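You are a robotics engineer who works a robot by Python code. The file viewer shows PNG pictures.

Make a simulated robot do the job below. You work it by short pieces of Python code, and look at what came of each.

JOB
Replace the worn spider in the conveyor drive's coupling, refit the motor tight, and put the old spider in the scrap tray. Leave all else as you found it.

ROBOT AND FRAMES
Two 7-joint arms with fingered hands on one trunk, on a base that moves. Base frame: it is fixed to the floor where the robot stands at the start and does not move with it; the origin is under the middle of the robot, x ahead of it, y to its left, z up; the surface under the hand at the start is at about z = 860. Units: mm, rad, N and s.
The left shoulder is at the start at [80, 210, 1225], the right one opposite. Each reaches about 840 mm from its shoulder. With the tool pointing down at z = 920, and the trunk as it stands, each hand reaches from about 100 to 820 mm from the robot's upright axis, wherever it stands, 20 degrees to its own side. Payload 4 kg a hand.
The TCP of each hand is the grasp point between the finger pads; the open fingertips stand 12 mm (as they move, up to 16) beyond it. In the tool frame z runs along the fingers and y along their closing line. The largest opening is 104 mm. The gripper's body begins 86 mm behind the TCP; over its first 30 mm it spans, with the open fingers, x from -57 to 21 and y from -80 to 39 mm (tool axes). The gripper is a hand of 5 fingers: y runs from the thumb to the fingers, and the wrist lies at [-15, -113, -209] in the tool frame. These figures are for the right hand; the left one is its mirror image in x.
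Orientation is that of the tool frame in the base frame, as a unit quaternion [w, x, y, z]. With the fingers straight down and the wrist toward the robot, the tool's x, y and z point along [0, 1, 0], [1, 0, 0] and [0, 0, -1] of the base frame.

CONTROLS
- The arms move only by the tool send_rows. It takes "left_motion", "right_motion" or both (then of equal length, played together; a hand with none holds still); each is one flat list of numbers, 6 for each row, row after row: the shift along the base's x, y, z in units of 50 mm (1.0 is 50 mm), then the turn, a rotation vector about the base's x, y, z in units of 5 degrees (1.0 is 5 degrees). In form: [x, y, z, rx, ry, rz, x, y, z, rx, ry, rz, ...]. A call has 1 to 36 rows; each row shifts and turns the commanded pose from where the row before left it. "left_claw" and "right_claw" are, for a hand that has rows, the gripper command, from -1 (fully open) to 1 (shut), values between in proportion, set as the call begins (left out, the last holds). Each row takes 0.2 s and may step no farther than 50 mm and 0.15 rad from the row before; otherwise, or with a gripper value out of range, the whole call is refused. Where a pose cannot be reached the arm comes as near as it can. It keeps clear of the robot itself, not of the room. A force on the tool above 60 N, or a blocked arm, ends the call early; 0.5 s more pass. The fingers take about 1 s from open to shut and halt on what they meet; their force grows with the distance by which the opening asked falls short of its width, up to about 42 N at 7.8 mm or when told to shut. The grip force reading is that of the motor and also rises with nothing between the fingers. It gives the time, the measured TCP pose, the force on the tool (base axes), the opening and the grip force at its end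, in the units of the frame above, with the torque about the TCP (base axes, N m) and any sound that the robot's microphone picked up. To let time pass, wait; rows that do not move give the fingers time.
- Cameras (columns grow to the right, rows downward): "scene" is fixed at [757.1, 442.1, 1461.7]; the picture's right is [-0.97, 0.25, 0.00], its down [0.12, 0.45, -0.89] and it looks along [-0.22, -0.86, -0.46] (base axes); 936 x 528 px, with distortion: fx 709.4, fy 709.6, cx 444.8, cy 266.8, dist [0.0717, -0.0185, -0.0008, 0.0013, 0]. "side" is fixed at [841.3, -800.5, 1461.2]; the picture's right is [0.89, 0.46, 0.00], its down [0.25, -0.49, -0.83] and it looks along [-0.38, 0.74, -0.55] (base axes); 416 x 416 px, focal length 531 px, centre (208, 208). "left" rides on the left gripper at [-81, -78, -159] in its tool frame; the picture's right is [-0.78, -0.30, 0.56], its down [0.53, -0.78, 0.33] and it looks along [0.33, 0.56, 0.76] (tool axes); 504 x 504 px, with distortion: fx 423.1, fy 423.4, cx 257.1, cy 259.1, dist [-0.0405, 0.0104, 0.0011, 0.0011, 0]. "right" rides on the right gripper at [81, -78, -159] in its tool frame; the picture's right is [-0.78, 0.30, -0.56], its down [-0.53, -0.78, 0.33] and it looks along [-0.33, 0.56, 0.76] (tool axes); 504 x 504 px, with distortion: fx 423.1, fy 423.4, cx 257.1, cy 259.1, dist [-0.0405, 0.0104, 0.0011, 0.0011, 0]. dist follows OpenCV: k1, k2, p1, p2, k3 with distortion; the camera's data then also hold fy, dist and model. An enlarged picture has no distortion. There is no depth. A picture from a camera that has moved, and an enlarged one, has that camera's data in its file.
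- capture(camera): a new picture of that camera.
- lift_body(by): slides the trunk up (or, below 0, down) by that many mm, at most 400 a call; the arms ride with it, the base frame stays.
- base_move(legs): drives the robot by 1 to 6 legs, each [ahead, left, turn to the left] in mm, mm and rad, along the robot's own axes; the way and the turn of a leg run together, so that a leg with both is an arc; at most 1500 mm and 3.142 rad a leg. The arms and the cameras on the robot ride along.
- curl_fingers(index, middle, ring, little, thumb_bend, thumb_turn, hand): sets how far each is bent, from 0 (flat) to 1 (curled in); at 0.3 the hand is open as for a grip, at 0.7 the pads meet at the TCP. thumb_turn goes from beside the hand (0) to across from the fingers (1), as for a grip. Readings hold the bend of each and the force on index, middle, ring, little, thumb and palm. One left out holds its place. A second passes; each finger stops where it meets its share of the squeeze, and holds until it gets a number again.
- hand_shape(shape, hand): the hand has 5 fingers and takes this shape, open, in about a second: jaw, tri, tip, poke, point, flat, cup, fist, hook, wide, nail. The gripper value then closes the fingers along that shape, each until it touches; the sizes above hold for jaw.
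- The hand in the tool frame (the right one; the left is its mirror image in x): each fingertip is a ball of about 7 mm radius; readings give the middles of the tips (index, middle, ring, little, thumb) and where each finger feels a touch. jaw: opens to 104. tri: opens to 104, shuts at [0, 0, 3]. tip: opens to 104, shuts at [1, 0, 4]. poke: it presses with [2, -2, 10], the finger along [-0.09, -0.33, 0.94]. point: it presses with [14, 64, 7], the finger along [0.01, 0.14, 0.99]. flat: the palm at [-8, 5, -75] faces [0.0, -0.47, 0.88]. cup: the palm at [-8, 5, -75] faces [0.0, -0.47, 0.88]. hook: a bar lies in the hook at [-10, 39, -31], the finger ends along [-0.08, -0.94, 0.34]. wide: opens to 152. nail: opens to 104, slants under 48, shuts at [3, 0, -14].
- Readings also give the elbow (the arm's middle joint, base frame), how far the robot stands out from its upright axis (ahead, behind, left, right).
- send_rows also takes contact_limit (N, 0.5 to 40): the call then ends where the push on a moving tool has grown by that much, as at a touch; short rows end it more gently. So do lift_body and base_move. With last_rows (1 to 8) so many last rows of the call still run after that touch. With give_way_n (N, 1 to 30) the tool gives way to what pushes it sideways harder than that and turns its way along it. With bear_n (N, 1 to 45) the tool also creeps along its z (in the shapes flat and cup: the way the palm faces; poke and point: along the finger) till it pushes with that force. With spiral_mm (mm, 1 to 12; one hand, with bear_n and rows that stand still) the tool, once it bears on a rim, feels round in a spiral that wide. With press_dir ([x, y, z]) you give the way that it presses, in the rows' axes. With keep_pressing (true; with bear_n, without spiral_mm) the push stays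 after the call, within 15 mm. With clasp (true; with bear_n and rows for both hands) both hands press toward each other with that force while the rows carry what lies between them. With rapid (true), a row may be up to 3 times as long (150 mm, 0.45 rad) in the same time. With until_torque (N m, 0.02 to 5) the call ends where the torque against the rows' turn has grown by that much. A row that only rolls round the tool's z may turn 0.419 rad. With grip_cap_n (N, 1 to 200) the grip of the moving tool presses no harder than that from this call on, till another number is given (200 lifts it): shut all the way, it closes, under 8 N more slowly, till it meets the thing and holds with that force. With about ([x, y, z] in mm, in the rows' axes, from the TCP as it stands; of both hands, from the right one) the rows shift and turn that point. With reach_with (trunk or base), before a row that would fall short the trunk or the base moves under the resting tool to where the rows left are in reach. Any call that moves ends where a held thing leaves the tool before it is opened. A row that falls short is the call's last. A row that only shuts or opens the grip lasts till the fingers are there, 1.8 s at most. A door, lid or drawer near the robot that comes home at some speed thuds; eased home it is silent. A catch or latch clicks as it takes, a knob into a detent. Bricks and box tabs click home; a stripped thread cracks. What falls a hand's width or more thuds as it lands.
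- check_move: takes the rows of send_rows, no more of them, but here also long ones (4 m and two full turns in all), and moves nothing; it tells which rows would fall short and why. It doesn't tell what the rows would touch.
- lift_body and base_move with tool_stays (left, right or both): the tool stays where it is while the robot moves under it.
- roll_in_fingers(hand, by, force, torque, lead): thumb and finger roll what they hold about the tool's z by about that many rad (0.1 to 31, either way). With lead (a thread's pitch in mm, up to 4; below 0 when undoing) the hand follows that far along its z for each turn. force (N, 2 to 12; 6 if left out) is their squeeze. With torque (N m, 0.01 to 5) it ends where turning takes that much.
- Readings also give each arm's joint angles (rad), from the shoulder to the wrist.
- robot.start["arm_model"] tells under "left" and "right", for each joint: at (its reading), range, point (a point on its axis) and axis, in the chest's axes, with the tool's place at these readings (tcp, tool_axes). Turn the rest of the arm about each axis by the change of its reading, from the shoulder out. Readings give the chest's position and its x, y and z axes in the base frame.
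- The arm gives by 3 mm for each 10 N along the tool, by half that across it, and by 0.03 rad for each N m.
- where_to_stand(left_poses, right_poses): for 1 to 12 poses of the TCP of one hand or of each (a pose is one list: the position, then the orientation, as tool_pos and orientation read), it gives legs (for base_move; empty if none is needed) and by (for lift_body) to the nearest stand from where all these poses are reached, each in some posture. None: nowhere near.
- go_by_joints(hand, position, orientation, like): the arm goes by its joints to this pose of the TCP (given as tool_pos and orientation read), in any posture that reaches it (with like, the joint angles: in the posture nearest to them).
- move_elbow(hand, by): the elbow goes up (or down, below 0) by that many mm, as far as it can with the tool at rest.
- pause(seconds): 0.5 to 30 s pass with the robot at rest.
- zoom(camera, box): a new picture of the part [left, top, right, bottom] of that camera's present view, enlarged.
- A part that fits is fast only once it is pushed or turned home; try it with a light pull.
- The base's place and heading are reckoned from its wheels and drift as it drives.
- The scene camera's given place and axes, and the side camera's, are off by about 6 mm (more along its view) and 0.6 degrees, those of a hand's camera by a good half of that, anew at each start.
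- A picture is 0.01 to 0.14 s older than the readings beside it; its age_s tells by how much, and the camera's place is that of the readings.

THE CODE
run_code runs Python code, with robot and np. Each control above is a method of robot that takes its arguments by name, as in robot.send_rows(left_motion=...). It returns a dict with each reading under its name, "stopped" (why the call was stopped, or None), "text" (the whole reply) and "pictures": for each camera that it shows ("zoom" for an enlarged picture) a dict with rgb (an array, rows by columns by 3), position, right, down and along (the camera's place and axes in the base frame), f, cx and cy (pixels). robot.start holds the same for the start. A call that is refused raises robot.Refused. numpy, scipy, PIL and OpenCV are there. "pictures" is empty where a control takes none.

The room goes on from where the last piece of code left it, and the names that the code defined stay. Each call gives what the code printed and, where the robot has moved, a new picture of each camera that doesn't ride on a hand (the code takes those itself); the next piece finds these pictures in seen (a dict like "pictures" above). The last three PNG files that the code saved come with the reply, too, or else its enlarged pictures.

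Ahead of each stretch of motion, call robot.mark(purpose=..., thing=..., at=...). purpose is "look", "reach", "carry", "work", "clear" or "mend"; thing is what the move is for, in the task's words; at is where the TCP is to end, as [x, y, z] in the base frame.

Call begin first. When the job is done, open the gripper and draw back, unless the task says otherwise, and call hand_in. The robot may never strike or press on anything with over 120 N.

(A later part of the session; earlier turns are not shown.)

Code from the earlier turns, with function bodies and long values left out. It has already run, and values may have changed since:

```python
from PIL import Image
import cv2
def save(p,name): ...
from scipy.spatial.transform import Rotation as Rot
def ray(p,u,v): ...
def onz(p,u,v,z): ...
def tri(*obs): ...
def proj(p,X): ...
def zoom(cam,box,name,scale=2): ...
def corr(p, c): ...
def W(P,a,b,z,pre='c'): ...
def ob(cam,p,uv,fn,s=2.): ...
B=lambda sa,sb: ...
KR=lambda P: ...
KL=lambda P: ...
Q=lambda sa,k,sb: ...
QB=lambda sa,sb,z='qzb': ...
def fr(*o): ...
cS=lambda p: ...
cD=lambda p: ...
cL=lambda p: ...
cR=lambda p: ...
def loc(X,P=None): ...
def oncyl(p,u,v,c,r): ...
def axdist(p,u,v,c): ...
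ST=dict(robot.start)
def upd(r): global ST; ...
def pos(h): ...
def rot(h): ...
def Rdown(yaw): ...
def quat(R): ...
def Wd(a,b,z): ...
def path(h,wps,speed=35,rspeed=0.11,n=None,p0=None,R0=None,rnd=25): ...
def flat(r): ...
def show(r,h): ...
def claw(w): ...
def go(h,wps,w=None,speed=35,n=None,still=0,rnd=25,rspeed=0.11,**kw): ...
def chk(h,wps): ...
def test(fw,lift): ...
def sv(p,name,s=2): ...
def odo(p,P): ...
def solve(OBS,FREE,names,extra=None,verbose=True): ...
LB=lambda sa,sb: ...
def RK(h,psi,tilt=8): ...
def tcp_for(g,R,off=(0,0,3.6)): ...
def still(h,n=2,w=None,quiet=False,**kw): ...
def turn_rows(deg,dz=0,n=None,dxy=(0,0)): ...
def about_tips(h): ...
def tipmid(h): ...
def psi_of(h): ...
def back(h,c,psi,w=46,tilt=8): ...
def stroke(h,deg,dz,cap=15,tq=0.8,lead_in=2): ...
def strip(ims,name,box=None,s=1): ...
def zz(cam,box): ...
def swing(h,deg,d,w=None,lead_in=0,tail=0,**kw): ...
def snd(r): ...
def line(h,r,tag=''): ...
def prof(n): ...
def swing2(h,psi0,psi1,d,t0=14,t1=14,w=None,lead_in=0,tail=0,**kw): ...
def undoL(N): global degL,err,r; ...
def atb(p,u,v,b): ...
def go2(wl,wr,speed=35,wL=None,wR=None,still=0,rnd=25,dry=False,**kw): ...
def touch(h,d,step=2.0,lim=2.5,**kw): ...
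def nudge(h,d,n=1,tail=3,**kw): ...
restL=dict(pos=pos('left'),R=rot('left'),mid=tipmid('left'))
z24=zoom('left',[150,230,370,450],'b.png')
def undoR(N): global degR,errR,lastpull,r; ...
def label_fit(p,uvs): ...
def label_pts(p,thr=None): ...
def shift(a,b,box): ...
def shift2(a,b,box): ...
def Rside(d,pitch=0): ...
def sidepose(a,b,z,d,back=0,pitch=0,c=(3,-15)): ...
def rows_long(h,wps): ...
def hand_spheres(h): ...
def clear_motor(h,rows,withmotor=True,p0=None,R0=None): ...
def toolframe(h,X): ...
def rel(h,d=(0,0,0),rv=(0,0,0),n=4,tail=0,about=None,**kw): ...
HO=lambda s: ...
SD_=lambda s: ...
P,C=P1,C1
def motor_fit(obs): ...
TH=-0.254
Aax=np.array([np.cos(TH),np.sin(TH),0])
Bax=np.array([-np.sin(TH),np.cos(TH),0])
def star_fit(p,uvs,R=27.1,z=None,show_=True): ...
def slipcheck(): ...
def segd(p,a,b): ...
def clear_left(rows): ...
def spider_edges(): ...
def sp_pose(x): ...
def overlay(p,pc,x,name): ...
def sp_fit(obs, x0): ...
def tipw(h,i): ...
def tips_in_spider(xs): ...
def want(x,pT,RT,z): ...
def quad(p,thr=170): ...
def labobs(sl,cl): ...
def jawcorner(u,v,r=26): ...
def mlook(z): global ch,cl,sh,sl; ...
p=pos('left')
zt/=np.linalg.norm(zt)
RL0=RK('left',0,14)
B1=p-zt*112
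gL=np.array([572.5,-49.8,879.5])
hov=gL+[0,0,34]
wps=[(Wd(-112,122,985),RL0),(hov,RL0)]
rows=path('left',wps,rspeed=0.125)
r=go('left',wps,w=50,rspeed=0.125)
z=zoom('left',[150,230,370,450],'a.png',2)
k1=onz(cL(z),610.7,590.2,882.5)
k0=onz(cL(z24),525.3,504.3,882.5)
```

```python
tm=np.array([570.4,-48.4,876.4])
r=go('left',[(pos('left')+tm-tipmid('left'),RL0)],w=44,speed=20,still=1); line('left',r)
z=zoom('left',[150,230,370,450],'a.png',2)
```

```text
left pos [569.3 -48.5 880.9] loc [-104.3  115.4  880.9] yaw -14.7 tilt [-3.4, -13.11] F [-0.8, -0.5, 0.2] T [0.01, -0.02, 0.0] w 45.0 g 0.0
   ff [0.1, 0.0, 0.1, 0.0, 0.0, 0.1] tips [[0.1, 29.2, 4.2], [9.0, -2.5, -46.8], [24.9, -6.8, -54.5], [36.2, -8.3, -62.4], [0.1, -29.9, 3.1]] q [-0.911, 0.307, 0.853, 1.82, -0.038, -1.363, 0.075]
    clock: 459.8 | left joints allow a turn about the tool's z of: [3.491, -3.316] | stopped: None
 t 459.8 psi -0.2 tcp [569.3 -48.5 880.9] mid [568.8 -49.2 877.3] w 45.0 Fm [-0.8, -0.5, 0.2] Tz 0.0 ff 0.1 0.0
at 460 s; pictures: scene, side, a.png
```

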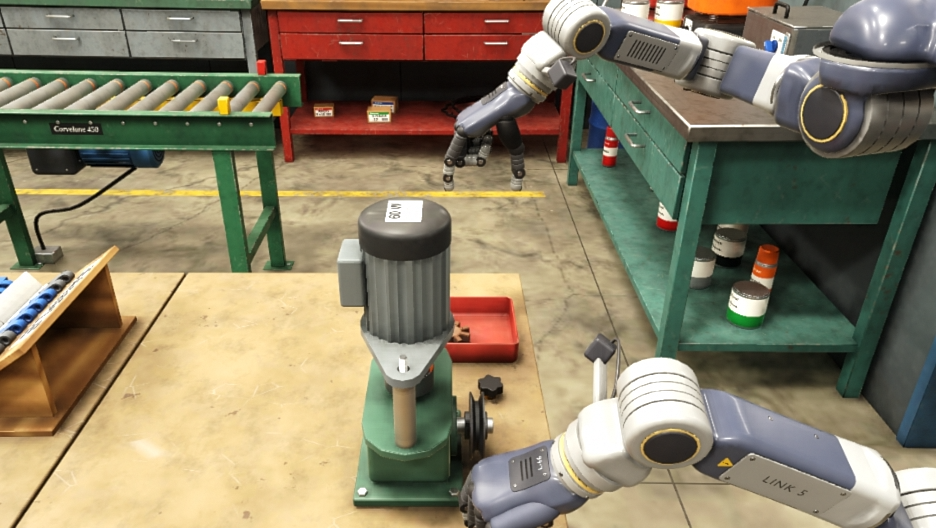

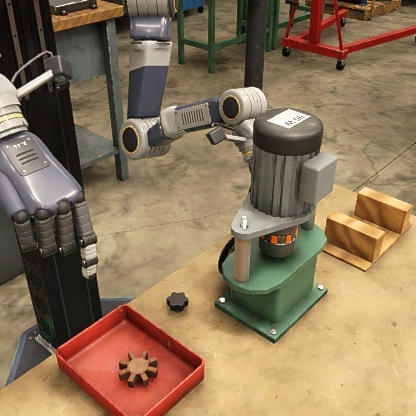

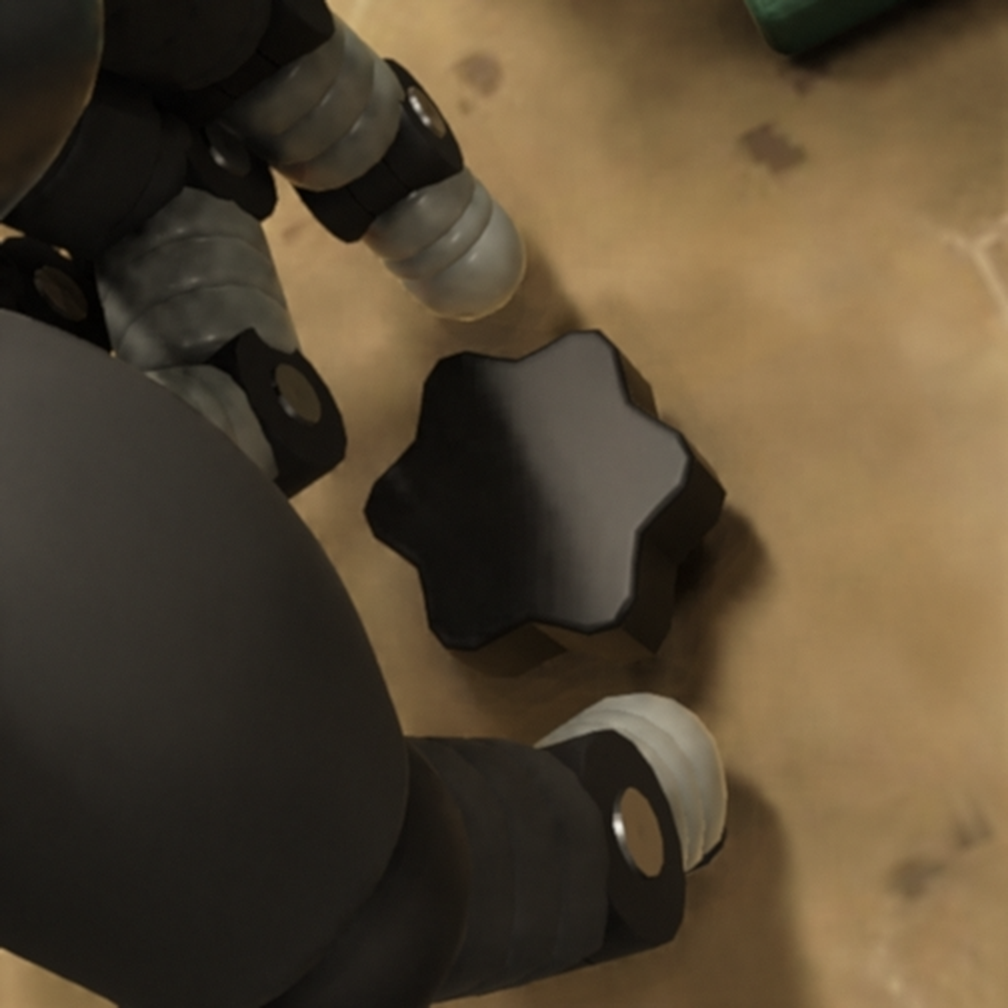

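```python
r=nudge('left',1.2*Aax+[0,0.4,-0.6],n=1,tail=3,left_claw=1.0,grip_cap_n=15); show(r,'left')
zk=zoom('left',[150,230,370,450],'a.png',2)
SL=np.array([662.3,-105.3]); SR=np.array([619.7,-268.8]); print(Wd(0,85,0),Wd(0,-85,0))
RL45=RK('left',45,14)
gabove=np.r_[Wd(0,85,0)[:2],1068.5+14+8]
pA=tcp_for(gabove,RL45)
wps=[(pos('left')+[0,0,60]+8*Bax,RL0),(Wd(-62,128,1098),RK('left',25,14)),(pA+[0,0,9],RL45),(pA,RL45)]
rows=path('left',wps,speed=32,rnd=18)
print(len(rows),clear_motor('left',rows))
pp=pos('left')+np.cumsum(rows[:,:3],0)*50
print(np.round([loc(q) for q in pp]).tolist())
sw=path('left',[(tcp_for(gabove-[0,0,15],RK('left',s,14)),RK('left',s,14)) for s in (45,0,-45)],p0=pA,R0=RL45)
print(robot.check_move(left_motion=flat(np.r_[rows,sw]))['text'])
```

```text
t 461.1 psi -0.1 tcp [571.6 -47.8 878.9] mid [571.1 -48.9 875.4] w 30.9 Fm [-0.08, -0.01, 0.23] Tz -0.02 ff 7.8 7.9  
left pos [571.6 -47.8 878.9] loc [-102.3  116.7  878.9] yaw -14.6 tilt [-3.39, -13.11] F [0.1, -0.2, 0.3] T [-0.02, 0.03, -0.02] w 30.9 g 15.0
   ff [7.8, 0.0, 0.0, 0.1, 7.9, 0.1] tips [[0.0, 21.3, 4.1], [8.7, -3.3, -48.3], [25.4, -7.3, -57.0], [36.3, -8.6, -63.9], [-0.6, -21.8, 3.2]] q [-0.906, 0.309, 0.853, 1.817, -0.037, -1.361, 0.07]
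    clock: 461.1 | left_mean force: [-0.08, -0.01, 0.23] | left_touch: [[0.5, 16.8, 4.1], -, -, -, [0.2, -16.5, 3.2]] | right_mean force: [0.12, -0.02, 0.18] | left joints allow a turn about the tool's z of: [3.491, -3.316] | stopped: None
[ 662.4 -104.5    0. ] [ 619.  -268.9    0. ]
13 [(8, 'plate'), (11, 'plate'), (19, 'plate'), (25, 'plate'), (35, 'plate'), (50, 'post'), (51, 'post'), (55, 'stud'), (47, 'stud'), (33, 'stud'), (25, 'stud'), (18, 'motor'), (17, 'motor')]
[[-102.0, 118.0, 888.0], [-102.0, 121.0, 912.0], [-101.0, 124.0, 941.0], [-94.0, 125.0, 971.0], [-87.0, 126.0, 1000.0], [-79.0, 127.0, 1029.0], [-72.0, 127.0, 1059.0], [-64.0, 127.0, 1087.0], [-50.0, 120.0, 1099.0], [-32.0, 107.0, 1100.0], [-13.0, 94.0, 1102.0], [-2.0, 87.0, 1100.0], [-1.0, 86.0, 1094.0]]
every row is in reach
left fingertips at the last pose, as now bent (base frame): [[675.0, -125.0, 1076.0], [681.0, -92.0, 1125.0], [694.0, -80.0, 1129.0], [704.0, -72.0, 1133.0], [653.0, -88.0, 1076.0]]
at 461 s; pictures: scene, side, a.png
```

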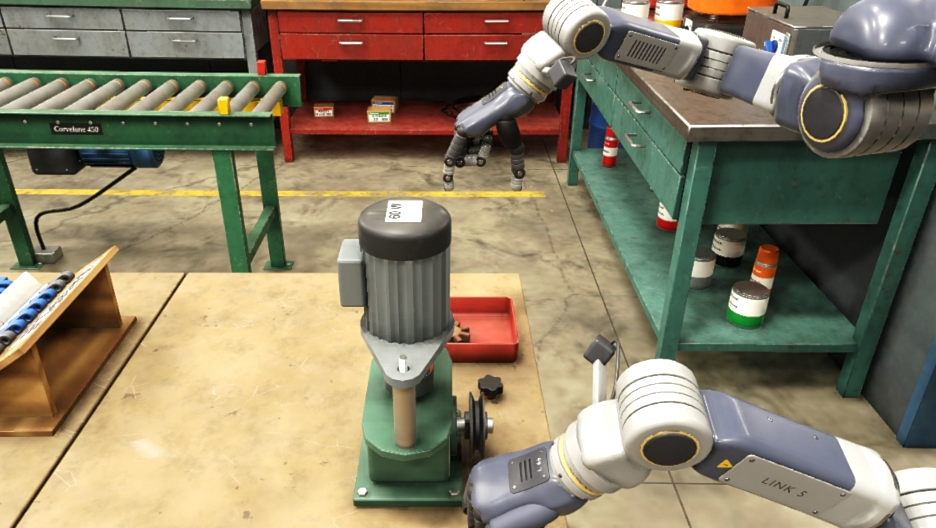

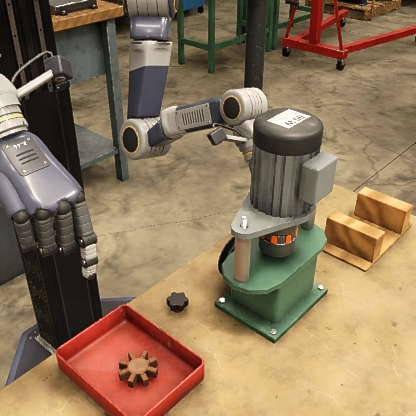

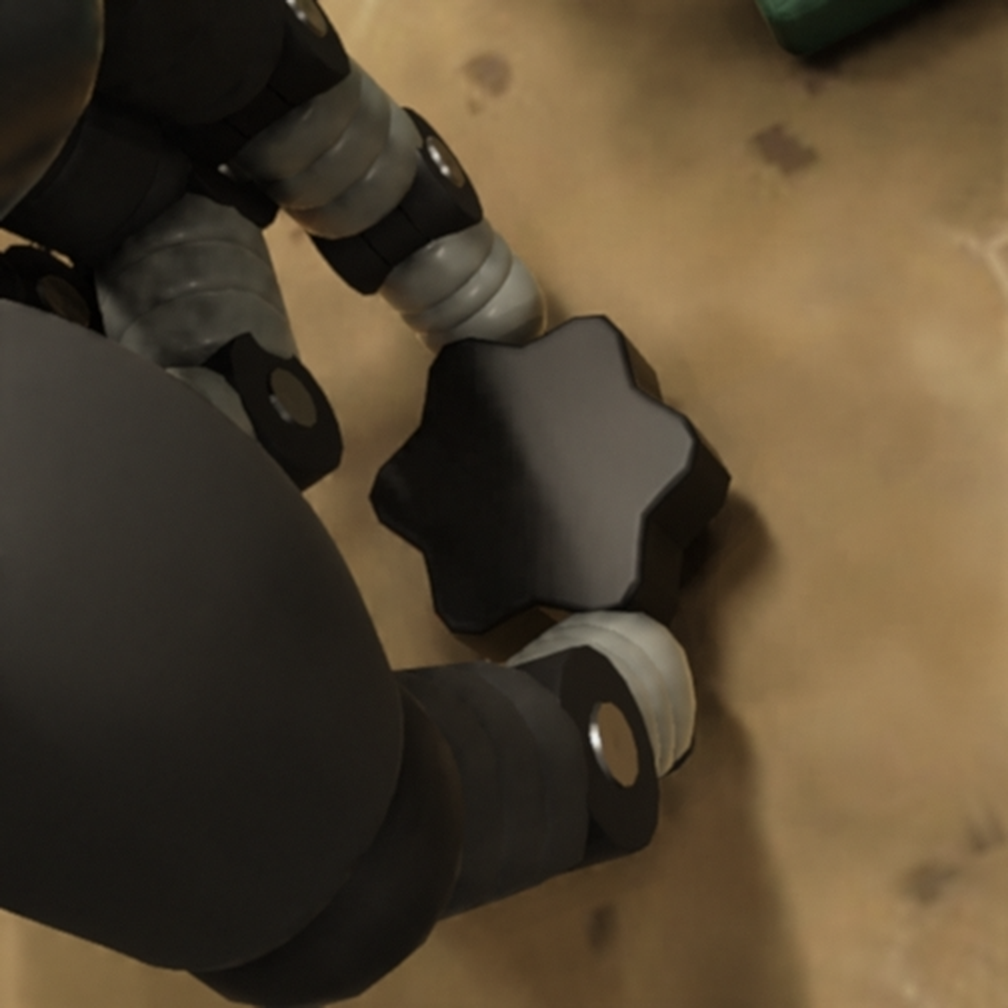

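```python
Rz=lambda d:Rot.from_euler('z',np.radians(d))
Rg=rot('left'); offL=Rg.inv().apply(tipmid('left')-pos('left')); print(offL)
gabove=np.r_[662.4,-104.8,1088.0]
pA=tcp_for(gabove,Rz(45)*Rg,offL)
wps=[(pos('left')+[0,0,60]+8*Bax,Rg),(Wd(-62,128,1100),Rz(25)*Rg),(pA+[0,0,12],Rz(45)*Rg),(pA,Rz(45)*Rg)]
robot.mark(purpose='carry',thing='left star knob',at=[float(v) for v in pA])
r=go('left',wps,speed=30,rnd=16,still=1); line('left',r); print(ST['left_elbow'])
zk2=zoom('left',[150,230,370,450],'a.png',2); ck=zoom('scene',[358,305,448,395],'b.png',1)
print(proj(cS(ck),tipmid('left')),proj(cS(ck),tipmid('left')-[0,0,13.5]))
```

```text
[-0.3 -0.3  3.7]
left pos [ 661.2 -105.2 1092.5] loc [  -1.    84.  1092.5] yaw 30.6 tilt [6.97, -11.44] F [0.0, -0.4, 0.2] T [0.0, -0.01, 0.0] w 29.7 g 15.6
   ff [13.1, 0.1, 0.0, 0.0, 13.1, 0.0] tips [[-0.3, 21.0, 4.0], [9.5, -1.9, -59.6], [25.1, -3.6, -64.9], [36.9, -6.3, -70.2], [-0.6, -21.8, 3.2]] q [-0.77, 1.107, 0.496, 1.388, -0.97, -1.714, 0.773]
    clock: 464.5 | left_touch: [[0.2, 17.3, 3.9], -, -, -, [0.0, -15.4, 2.9]] | left joints allow a turn about the tool's z of: [3.316, -1.396] | stopped: None
 t 464.5 psi 45.2 tcp [ 661.2 -105.2 1092.5] mid [ 661.5 -106.5 1089.1] w 29.7 Fm [0.0, -0.4, 0.2] Tz 0.0 ff 13.1 13.1  
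[329.8, -51.3, 1075.0]
[[467.1 184.6]] [[469.3 254.3]]
at 465 s; pictures: scene, side, a.png, b.png
```

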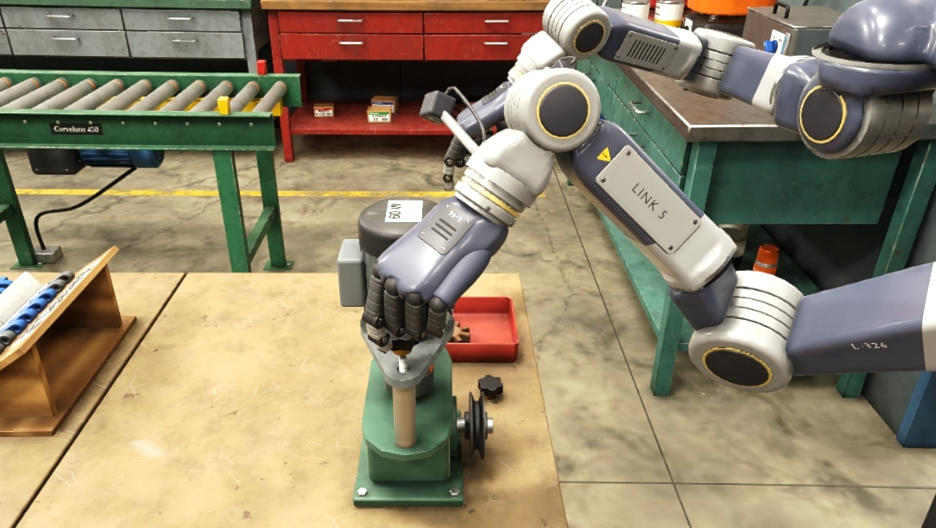

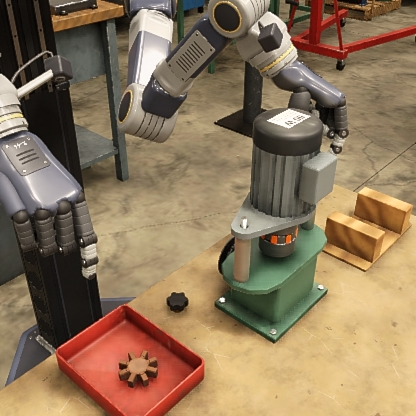

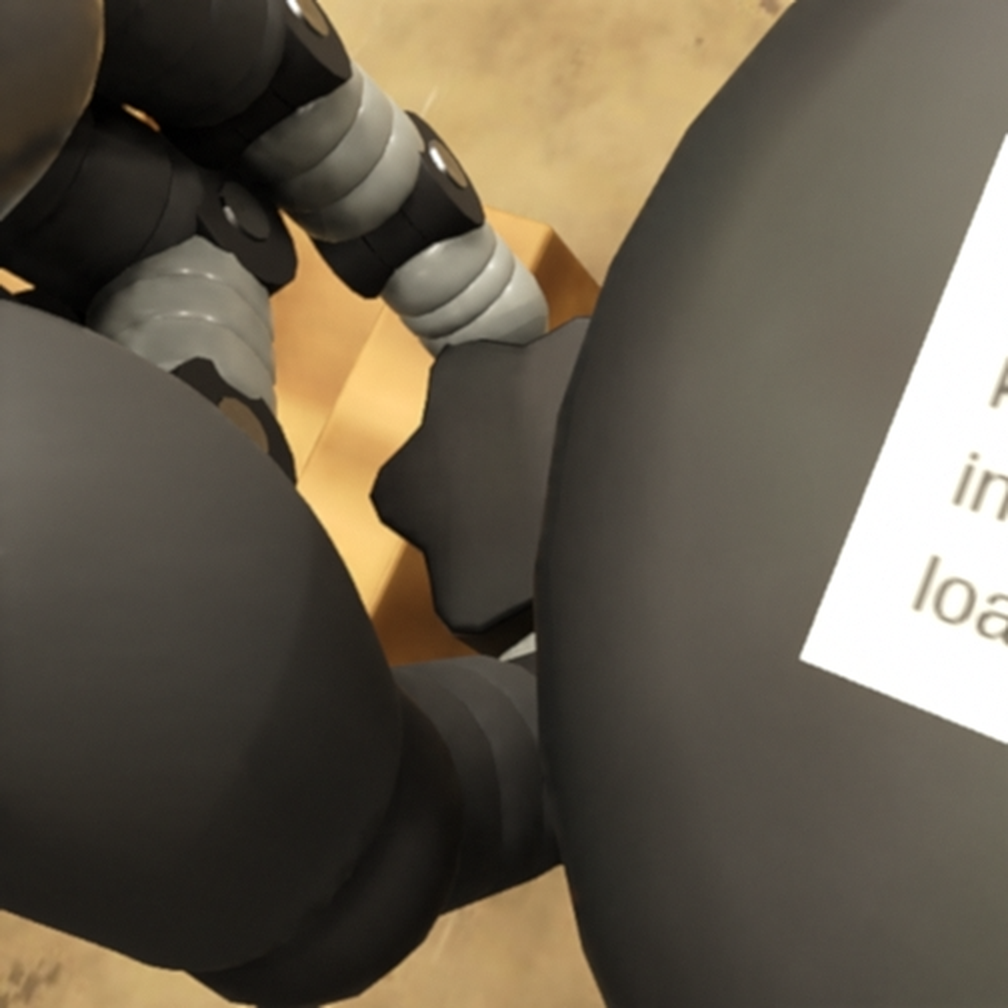

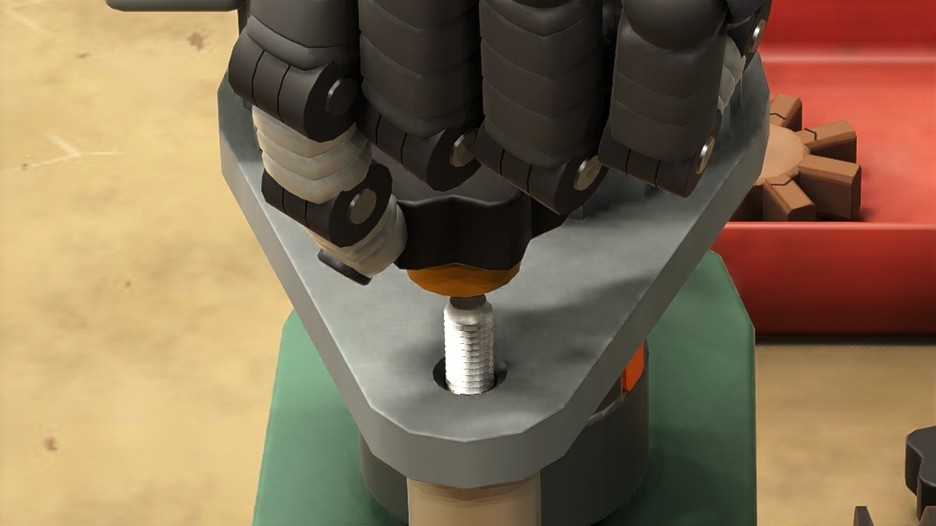

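```python
kc=onz(cL(zk),531,474,882.5); print('knob centre at pick',kc,'mid then',[571.1,-48.9,875.4])
d=Rz(45).apply(kc-np.array([571.6,-47.8,878.9])); print('knob now',pos('left')+d,loc(pos('left')+d))
# collar outline in the scene view
p=cS(ck)
for b in (83,84,85,86,87):
  for zc in (1074.5,1075.5):
    ring=np.array([Wd(0.6+9.5*np.cos(t),b+9.5*np.sin(t),zc) for t in np.linspace(0,6.28,60)]); uv=proj(p,ring); print(b,zc,uv[:,0].min().round(),uv[:,0].max().round(),uv[:,1].max().round(1))
print(proj(p,Wd(0,85,1068.5)))
```

```text
knob centre at pick [571.5 -48.5 882.5] mid then [571.1, -48.9, 875.4]
knob now [ 661.6 -105.8 1096.1] [  -0.5   83.6 1096.1]
83 1074.5 405.0 522.0 294.7
83 1075.5 404.0 522.0 289.6
84 1074.5 404.0 522.0 298.4
84 1075.5 404.0 522.0 293.2
85 1074.5 404.0 522.0 302.1
85 1075.5 404.0 522.0 296.9
86 1074.5 403.0 521.0 305.7
86 1075.5 403.0 521.0 300.6
87 1074.5 403.0 521.0 309.4
87 1075.5 403.0 521.0 304.3
[[467.5 298.1]]
at 465 s; pictures: none, as the robot has not moved
```

```python
r=touch('left',0.4*Bax+[0,0,-18],step=2.5,lim=3.0); line('left',r)
ck=zoom('scene',[358,305,448,395],'b.png',1)
```

```text
left pos [ 661.1 -104.2 1077.7] loc [  -1.3   85.  1077.7] yaw 30.6 tilt [6.87, -11.38] F [-2.9, 1.6, 0.0] T [-0.03, 0.03, 0.04] w 29.5 g 15.0
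   ff [12.6, 0.1, 0.1, 0.0, 14.4, 0.1] tips [[0.6, 20.7, 3.0], [9.5, -1.9, -59.6], [25.1, -3.6, -64.9], [36.9, -6.3, -70.2], [1.2, -20.8, 3.1]] q [-0.77, 1.072, 0.506, 1.393, -0.955, -1.693, 0.787]
    clock: 466.7 | left_touch: [[-0.1, 17.0, 3.7], -, -, -, [1.2, -16.1, 2.7]] | left joints allow a turn about the tool's z of: [3.316, -1.396] | stopped in row 8 (left hand): the force on the tool changed by as much as was asked; the commanded pose now lies on the row's line, as far along as the tool got | stopped: stopped in row 8 (left hand): the force on the tool changed by as much as was asked; the commanded pose now lies on the row's line, as far along as the tool got
 t 466.7 psi 45.2 tcp [ 661.1 -104.2 1077.7] mid [ 661.  -104.1 1074.5] w 29.5 Fm [-2.9, 1.6, 0.0] Tz 0.04 ff 12.6 14.4 stopped in row 8 (left hand): the force on the tool changed by as much as was asked; the commanded pose now lies on the row's line, as far along as the tool got
at 467 s; pictures: scene, side, b.png
```

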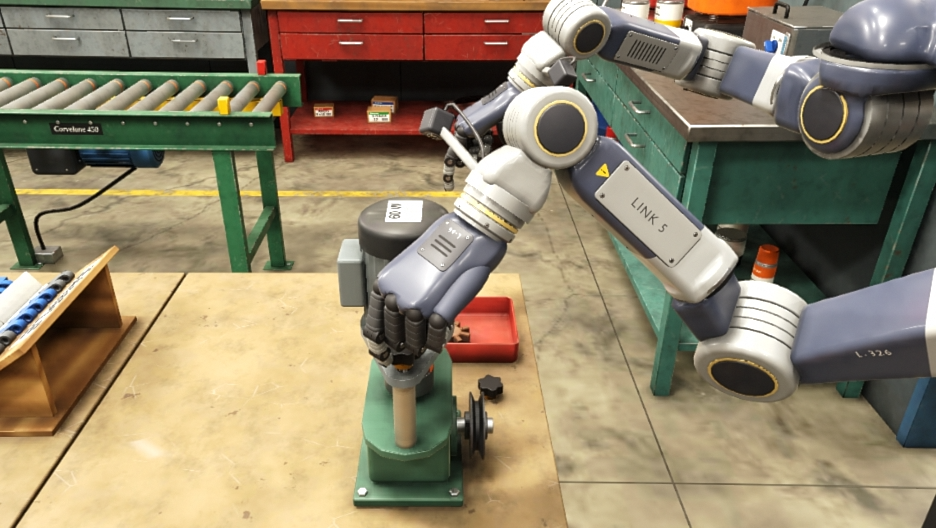

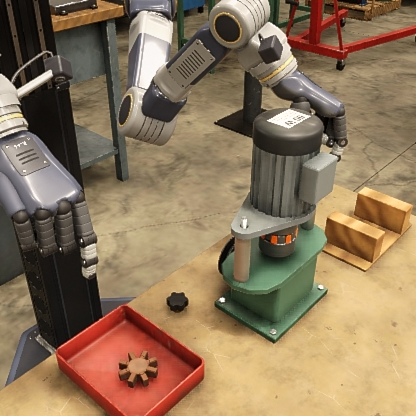

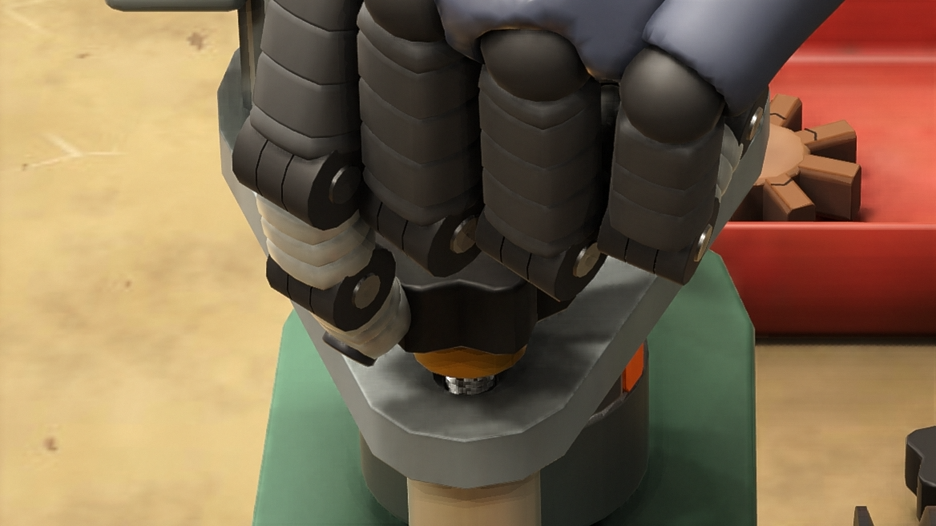

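```python
def collar(cam,box,xr,yr,name=None,scale=1):
    p=zz(cam,box); im=p['rgb'].astype(float)
    if name: Image.fromarray(p['rgb']).resize((p['rgb'].shape[1]*scale,p['rgb'].shape[0]*scale),Image.LANCZOS).save(name)
    m=(im[...,0]>45)&(im[...,0]>im[...,1]*1.3)&(im[...,1]>im[...,2]*1.8)
    m[:yr[0]]=0;m[yr[1]:]=0;m[:,:xr[0]]=0;m[:,xr[1]:]=0
    ys,xs=np.nonzero(m)
    if len(ys)<20: return None
    cols=[ys[xs==x].max() for x in np.unique(xs)]
    return round(float(np.mean(sorted(cols)[-20:])),1), int(xs.min()), int(xs.max())
CB=[358,305,448,395]
print(collar('scene',CB,(400,545),(300,430)))
robot.mark(purpose='work',thing='left star knob',at=[660.6,-103.9,1073])
r=swing2('left',45,-45,[-0.5,0.3,-2.0],tail=2,until_torque=0.3); line('left',r,'turn 1')
print(collar('scene',CB,(400,545),(300,430),'b.png'))
zk3=zoom('left',[150,230,370,450],'a.png',2)
```

```text
(377.6, 415, 524)
turn 1 t 469.8 psi -44.6 tcp [ 664.9 -103.8 1077.2] mid [ 663.2 -103.6 1074.9] w 29.7 Fm [-0.56, 2.55, 3.35] Tz 0.05 ff 12.8 15.2  
(378.8, 413, 520)
at 470 s; pictures: scene, side, b.png, a.png
```

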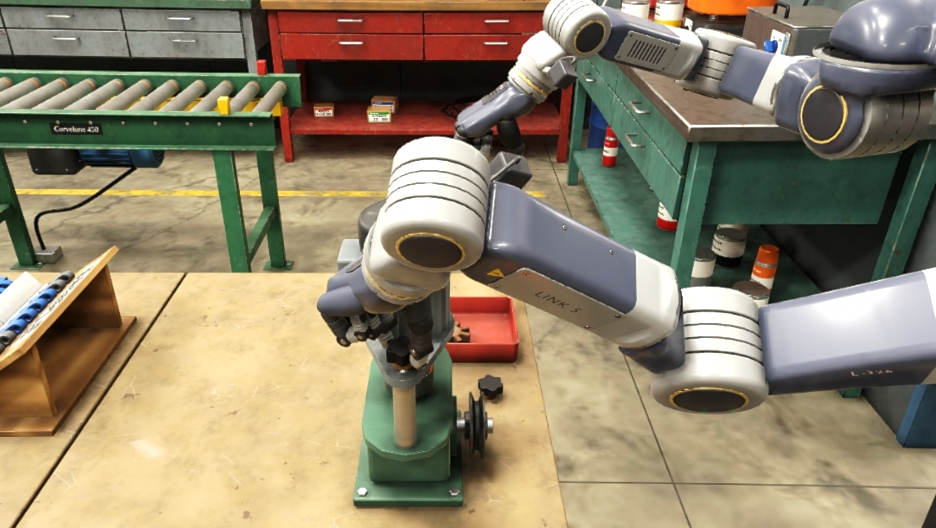

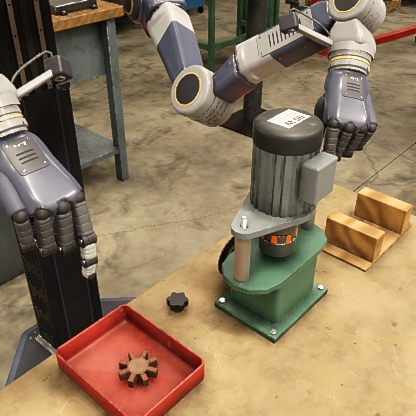

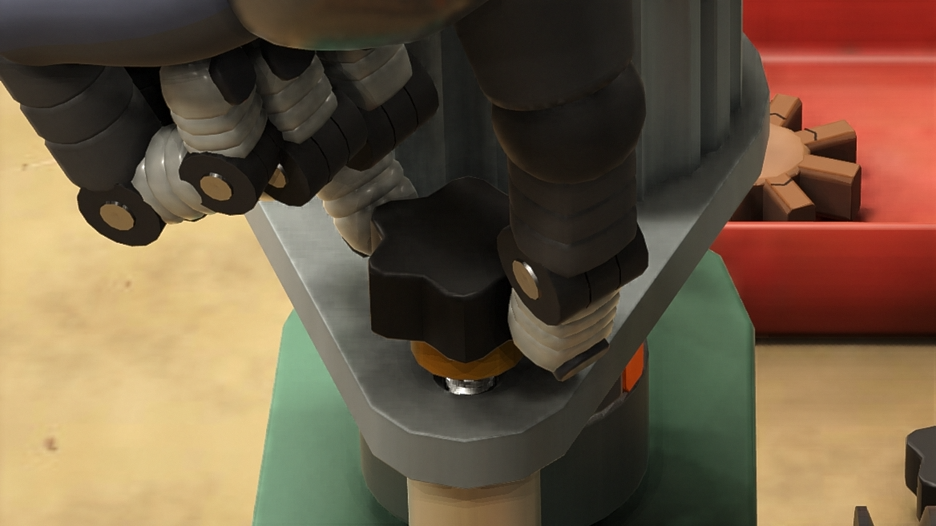

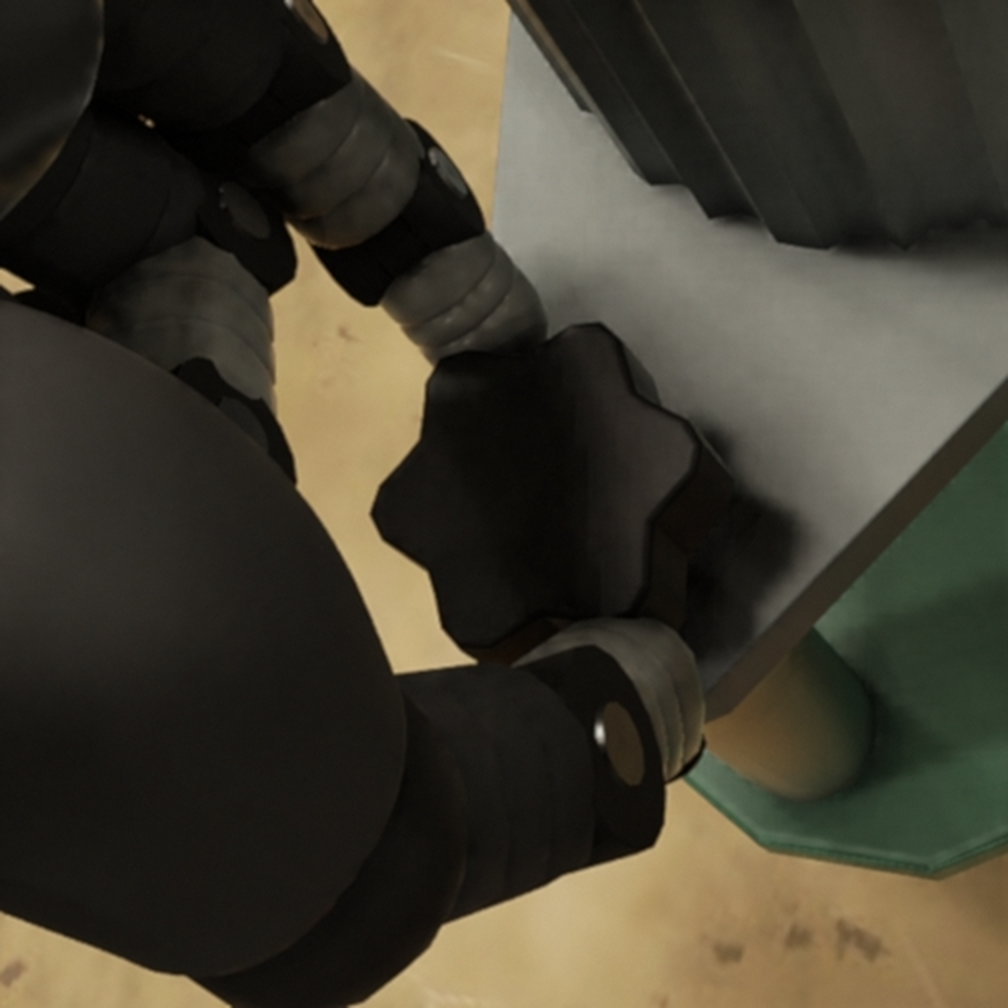

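```python
K={'left':dict(xy=np.array([661.5,-104.4]),z=1075.0,n=1,err=np.array([0,0,-0.5]),push=2.0)}
def colL(name=None): return collar('scene',CB,(400,545),(300,430),name)
def cycle(h,col,push=1.0,cap=15,tq=0.25,tail=2):
    k=K[h]
    d=-0.45*k['err']+[0,0,k['push']-0.31]
    r=swing2(h,-45,45,d,w=44)
    k['z']-=0.31
    k['err']=tipmid(h)-np.r_[k['xy'],k['z']]
    print('  back: psi',round(psi_of(h),1),'err',k['err'],'F',ST[h+'_ft_force'],r['stopped'] or '')
    if r['stopped'] or np.abs(k['err']).max()>4.2: return False
    r=swing2(h,45,-45,[0,0,-push],w=0,lead_in=1,tail=tail,grip_cap_n=cap,until_torque=tq); k['push']=push; k['n']+=1
    line(h,r,f"turn {k['n']}"); print('     collar',col('b.png'))
    return not r['stopped'] and abs(psi_of(h)+45)<6
for i in range(4):
    if not cycle('left',colL): break
zk3=zoom('left',[150,230,370,450],'a.png',1)
```

```text
back: psi 45.2 err [ 2.  -0.6 -0.2] F [0.3, -1.1, -0.4] 
turn 2 t 478.0 psi -44.9 tcp [ 664.5 -105.8 1076.9] mid [ 661.8 -104.3 1074. ] w 25.3 Fm [-2.91, -1.13, 1.96] Tz 0.03 ff 13.9 15.0  
     collar (380.4, 417, 511)
  back: psi 45.3 err [ 0.7 -2.1 -0.1] F [-0.2, 0.4, 0.2] 
turn 3 t 485.4 psi -45.1 tcp [ 662.6 -104.  1077.5] mid [ 660.8 -103.4 1074.3] w 27.6 Fm [-1.92, 1.8, 3.63] Tz 0.08 ff 12.8 16.1  
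     collar (382.0, 413, 522)
  back: psi 45.5 err [ 0.4 -1.1 -0.6] F [0.0, 0.5, 0.2] 
turn 4 t 493.5 psi -44.7 tcp [ 662.9 -103.4 1076.5] mid [ 661.8 -104.2 1073.4] w 28.2 Fm [-0.67, 0.36, 1.06] Tz 0.0 ff 14.3 14.9  
     collar (384.0, 416, 511)
  back: psi 45.3 err [ 2.  -2.  -1.7] F [0.2, 0.5, 0.4] 
turn 5 t 500.7 psi -44.9 tcp [ 663.  -105.7 1074.9] mid [ 661.3 -105.5 1071.7] w 24.6 Fm [-2.62, -1.92, -0.15] Tz 0.04 ff 14.1 14.5  
     collar (385.1, 413, 525)
at 501 s; pictures: scene, side, b.png, a.png
```

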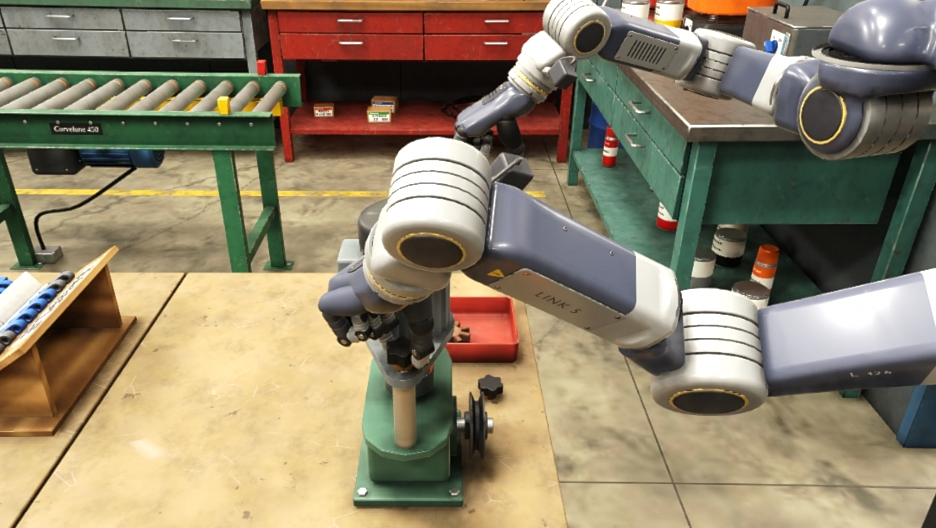

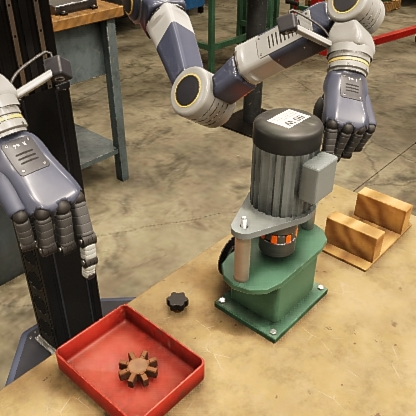

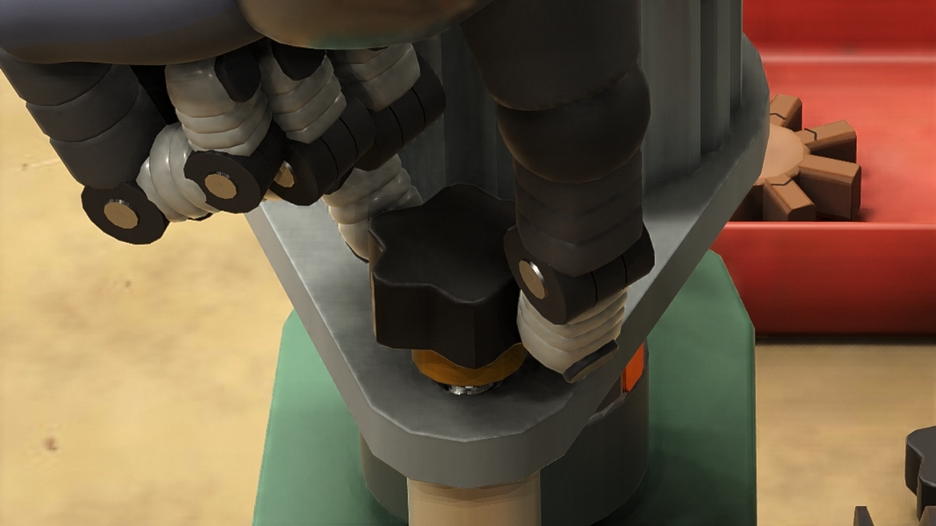

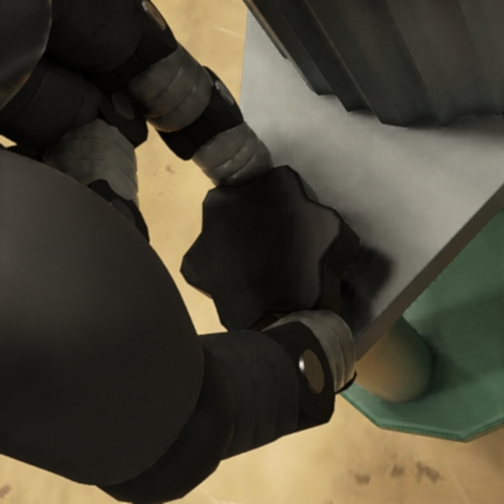

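```python
for i in range(9):
    if not cycle('left',colL,push=0.6,tail=1): break
ring=np.array([Wd(9.5*np.cos(t),85+9.5*np.sin(t),1054.2) for t in np.linspace(0,6.28,60)]); print(proj(cS(ck),ring)[:,1].max())
zk3=zoom('left',[150,230,370,450],'a.png',1)
```

```text
back: psi 45.4 err [-0.2  0.   1.4] F [-0.6, -0.2, 0.5] 
turn 6 t 507.7 psi -44.9 tcp [ 664.3 -103.1 1077.1] mid [ 663.6 -103.2 1074. ] w 24.5 Fm [2.3, -1.5, 1.0] Tz 0.06 ff 15.8 13.9  
     collar (387.0, 414, 510)
  back: psi 45.4 err [ 1.7 -0.1  0.8] F [-0.2, -0.8, -0.3] 
turn 7 t 514.7 psi -44.8 tcp [ 663.4 -101.8 1076.4] mid [ 661.7 -102.6 1073.7] w 29.4 Fm [2.6, -0.5, 1.5] Tz 0.05 ff 14.7 12.9  
     collar (388.0, 414, 514)
  back: psi 45.1 err [-0.4  2.  -0. ] F [-1.0, 0.0, -0.2] 
turn 8 t 521.7 psi -44.4 tcp [ 664.  -101.  1075.1] mid [ 662.6 -101.7 1071.7] w 27.6 Fm [6.4, 0.7, 1.9] Tz 0.04 ff 16.5 13.5  
     collar (390.0, 417, 537)
  back: psi 45.6 err [-0.2 -1.  -2. ] F [-0.2, -0.5, -0.3] 
turn 9 t 529.6 psi -44.8 tcp [ 663.4 -104.1 1072.3] mid [ 662.8 -104.4 1069. ] w 26.7 Fm [1.9, 0.1, 1.1] Tz 0.02 ff 14.9 14.0  
     collar (391.0, 413, 544)
  back: psi 45.3 err [-1.8 -0.8 -2.3] F [0.4, 0.0, 0.4] 
turn 10 t 537.2 psi -45.1 tcp [ 664.  -104.1 1073.6] mid [ 663.6 -103.9 1070.5] w 28.6 Fm [4.1, 1.7, 1.0] Tz 0.04 ff 14.8 13.4  
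     collar (392.6, 416, 539)
  back: psi 45.4 err [ 0.7 -1.2  0.1] F [-1.1, 0.3, 0.0] 
turn 11 t 545.1 psi -44.6 tcp [ 662.2 -104.1 1075.5] mid [ 662.4 -104.  1072.9] w 28.3 Fm [1.6, -0.8, -1.1] Tz 0.09 ff 14.5 12.6  
     collar (393.7, 414, 543)
  back: psi 45.4 err [-0.7 -0.2 -0.5] F [-0.5, -0.4, 0.6] 
turn 12 t 552.3 psi -44.9 tcp [ 664.2 -102.4 1073.6] mid [ 663.6 -103.3 1070.2] w 27.3 Fm [1.0, 2.9, 2.5] Tz 0.05 ff 13.7 14.9  
     collar (395.0, 418, 538)
  back: psi 45.5 err [-1.1 -1.  -0.1] F [-0.1, -0.4, 0.8] 
turn 13 t 559.5 psi -44.7 tcp [ 663.4 -102.8 1073.3] mid [ 662.1 -103.7 1070.1] w 28.0 Fm [2.6, 0.1, 1.2] Tz 0.04 ff 14.9 13.3  
     collar (395.6, 414, 542)
  back: psi 45.3 err [ 0.7  0.1 -1.4] F [0.7, 0.6, -0.3] 
turn 14 t 566.5 psi -45.0 tcp [ 663.6 -103.3 1072.1] mid [ 662.5 -103.6 1069.5] w 30.0 Fm [1.2, -0.4, 0.2] Tz 0.08 ff 13.9 13.0  
     collar (397.2, 417, 544)
405.1348840004389
at 567 s; pictures: scene, side, b.png, a.png
```

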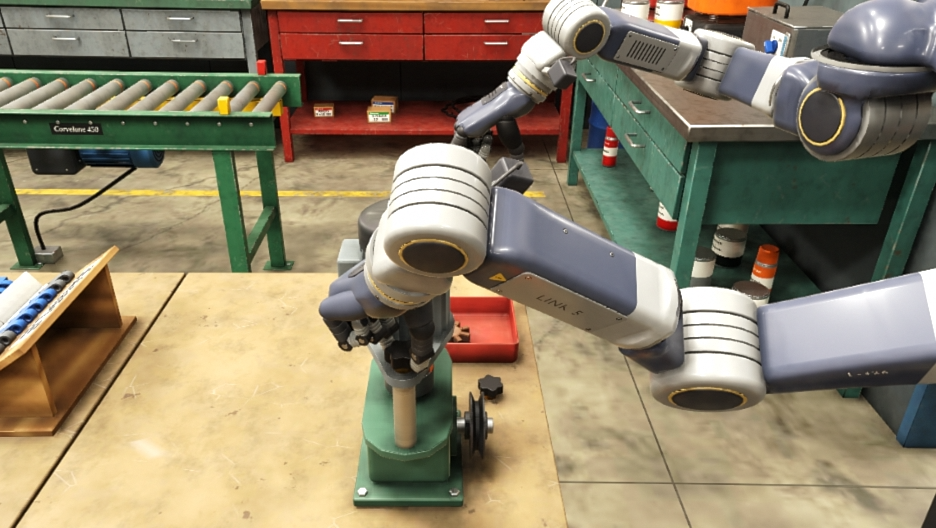

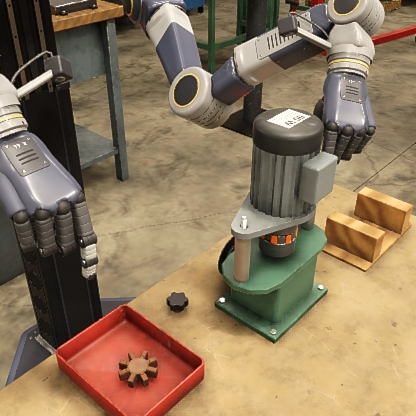

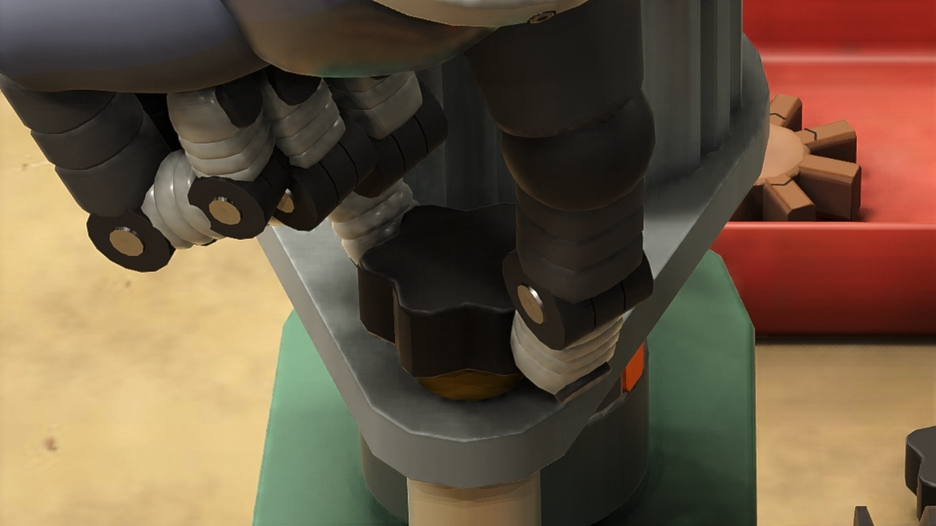

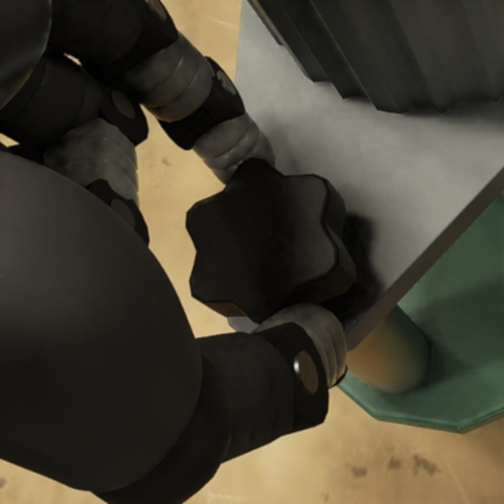

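```python
def collar(cam,box,xr,yr,name=None,scale=1):
    p=zz(cam,box); im=p['rgb'].astype(float)
    if name: Image.fromarray(np.clip(255*(p['rgb']/255.)**0.6,0,255).astype(np.uint8)).resize((p['rgb'].shape[1]*scale,p['rgb'].shape[0]*scale),Image.LANCZOS).save(name)
    im=cv2.GaussianBlur(im,(0,0),1.0)
    m=(im[...,0]>14)&(im[...,0]>im[...,1]*1.25)&(im[...,0]>im[...,2]*2.2)
    m[:yr[0]]=0;m[yr[1]:]=0;m[:,:xr[0]]=0;m[:,xr[1]:]=0
    ys,xs=np.nonzero(m)
    if len(ys)<20: return None
    cols=[ys[xs==x].max() for x in np.unique(xs)]
    return round(float(np.mean(sorted(cols)[-20:])),1), int(xs.min()), int(xs.max())
def colL(name=None): return collar('scene',CB,(430,510),(340,420),name)
print(colL())
for i in range(4):
    ok=cycle('left',colL,push=0.6,tail=2,tq=0.2)
    print('   T',ST['left_wrist_torque'])
    if not ok or ST['left_wrist_torque'][2]>0.14: break
zk3=zoom('left',[150,230,370,450],'a.png',1)
```

```text
(399.6, 430, 509)
  back: psi 45.3 err [-0.3  0.9 -1.4] F [0.7, 0.2, 0.3] 
turn 15 t 573.8 psi -45.3 tcp [ 663.2 -103.1 1072.4] mid [ 662.8 -102.9 1069. ] w 26.9 Fm [3.31, -1.26, 1.19] Tz 0.01 ff 15.4 13.1  
     collar (400.1, 430, 509)
   T [-0.01, -0.01, 0.01]
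  back: psi 45.6 err [-0.7  0.2 -2.5] F [-0.3, -0.9, -0.1] 
turn 16 t 580.7 psi -44.7 tcp [ 663.8 -103.  1072.3] mid [ 663.7 -103.4 1069.2] w 28.8 Fm [0.26, 0.19, 0.31] Tz 0.03 ff 12.7 13.4  
     collar (402.4, 430, 509)
   T [-0.04, -0.01, 0.03]
  back: psi 45.4 err [-0.5 -0.2 -0.2] F [0.0, 0.2, 0.6] 
turn 17 t 588.0 psi -27.4 tcp [ 663.9 -103.5 1072.2] mid [ 662.7 -104.9 1069.6] w 28.3 Fm [1.7, -1.9, 0.2] Tz 0.21 ff 16.1 13.7 stopped in row 12 (left hand): the torque grew by the amount asked; the commanded pose is now the measured one 
     collar (403.6, 430, 509)
   T [-0.06, -0.05, 0.21]
at 588 s; pictures: scene, side, b.png, a.png
```

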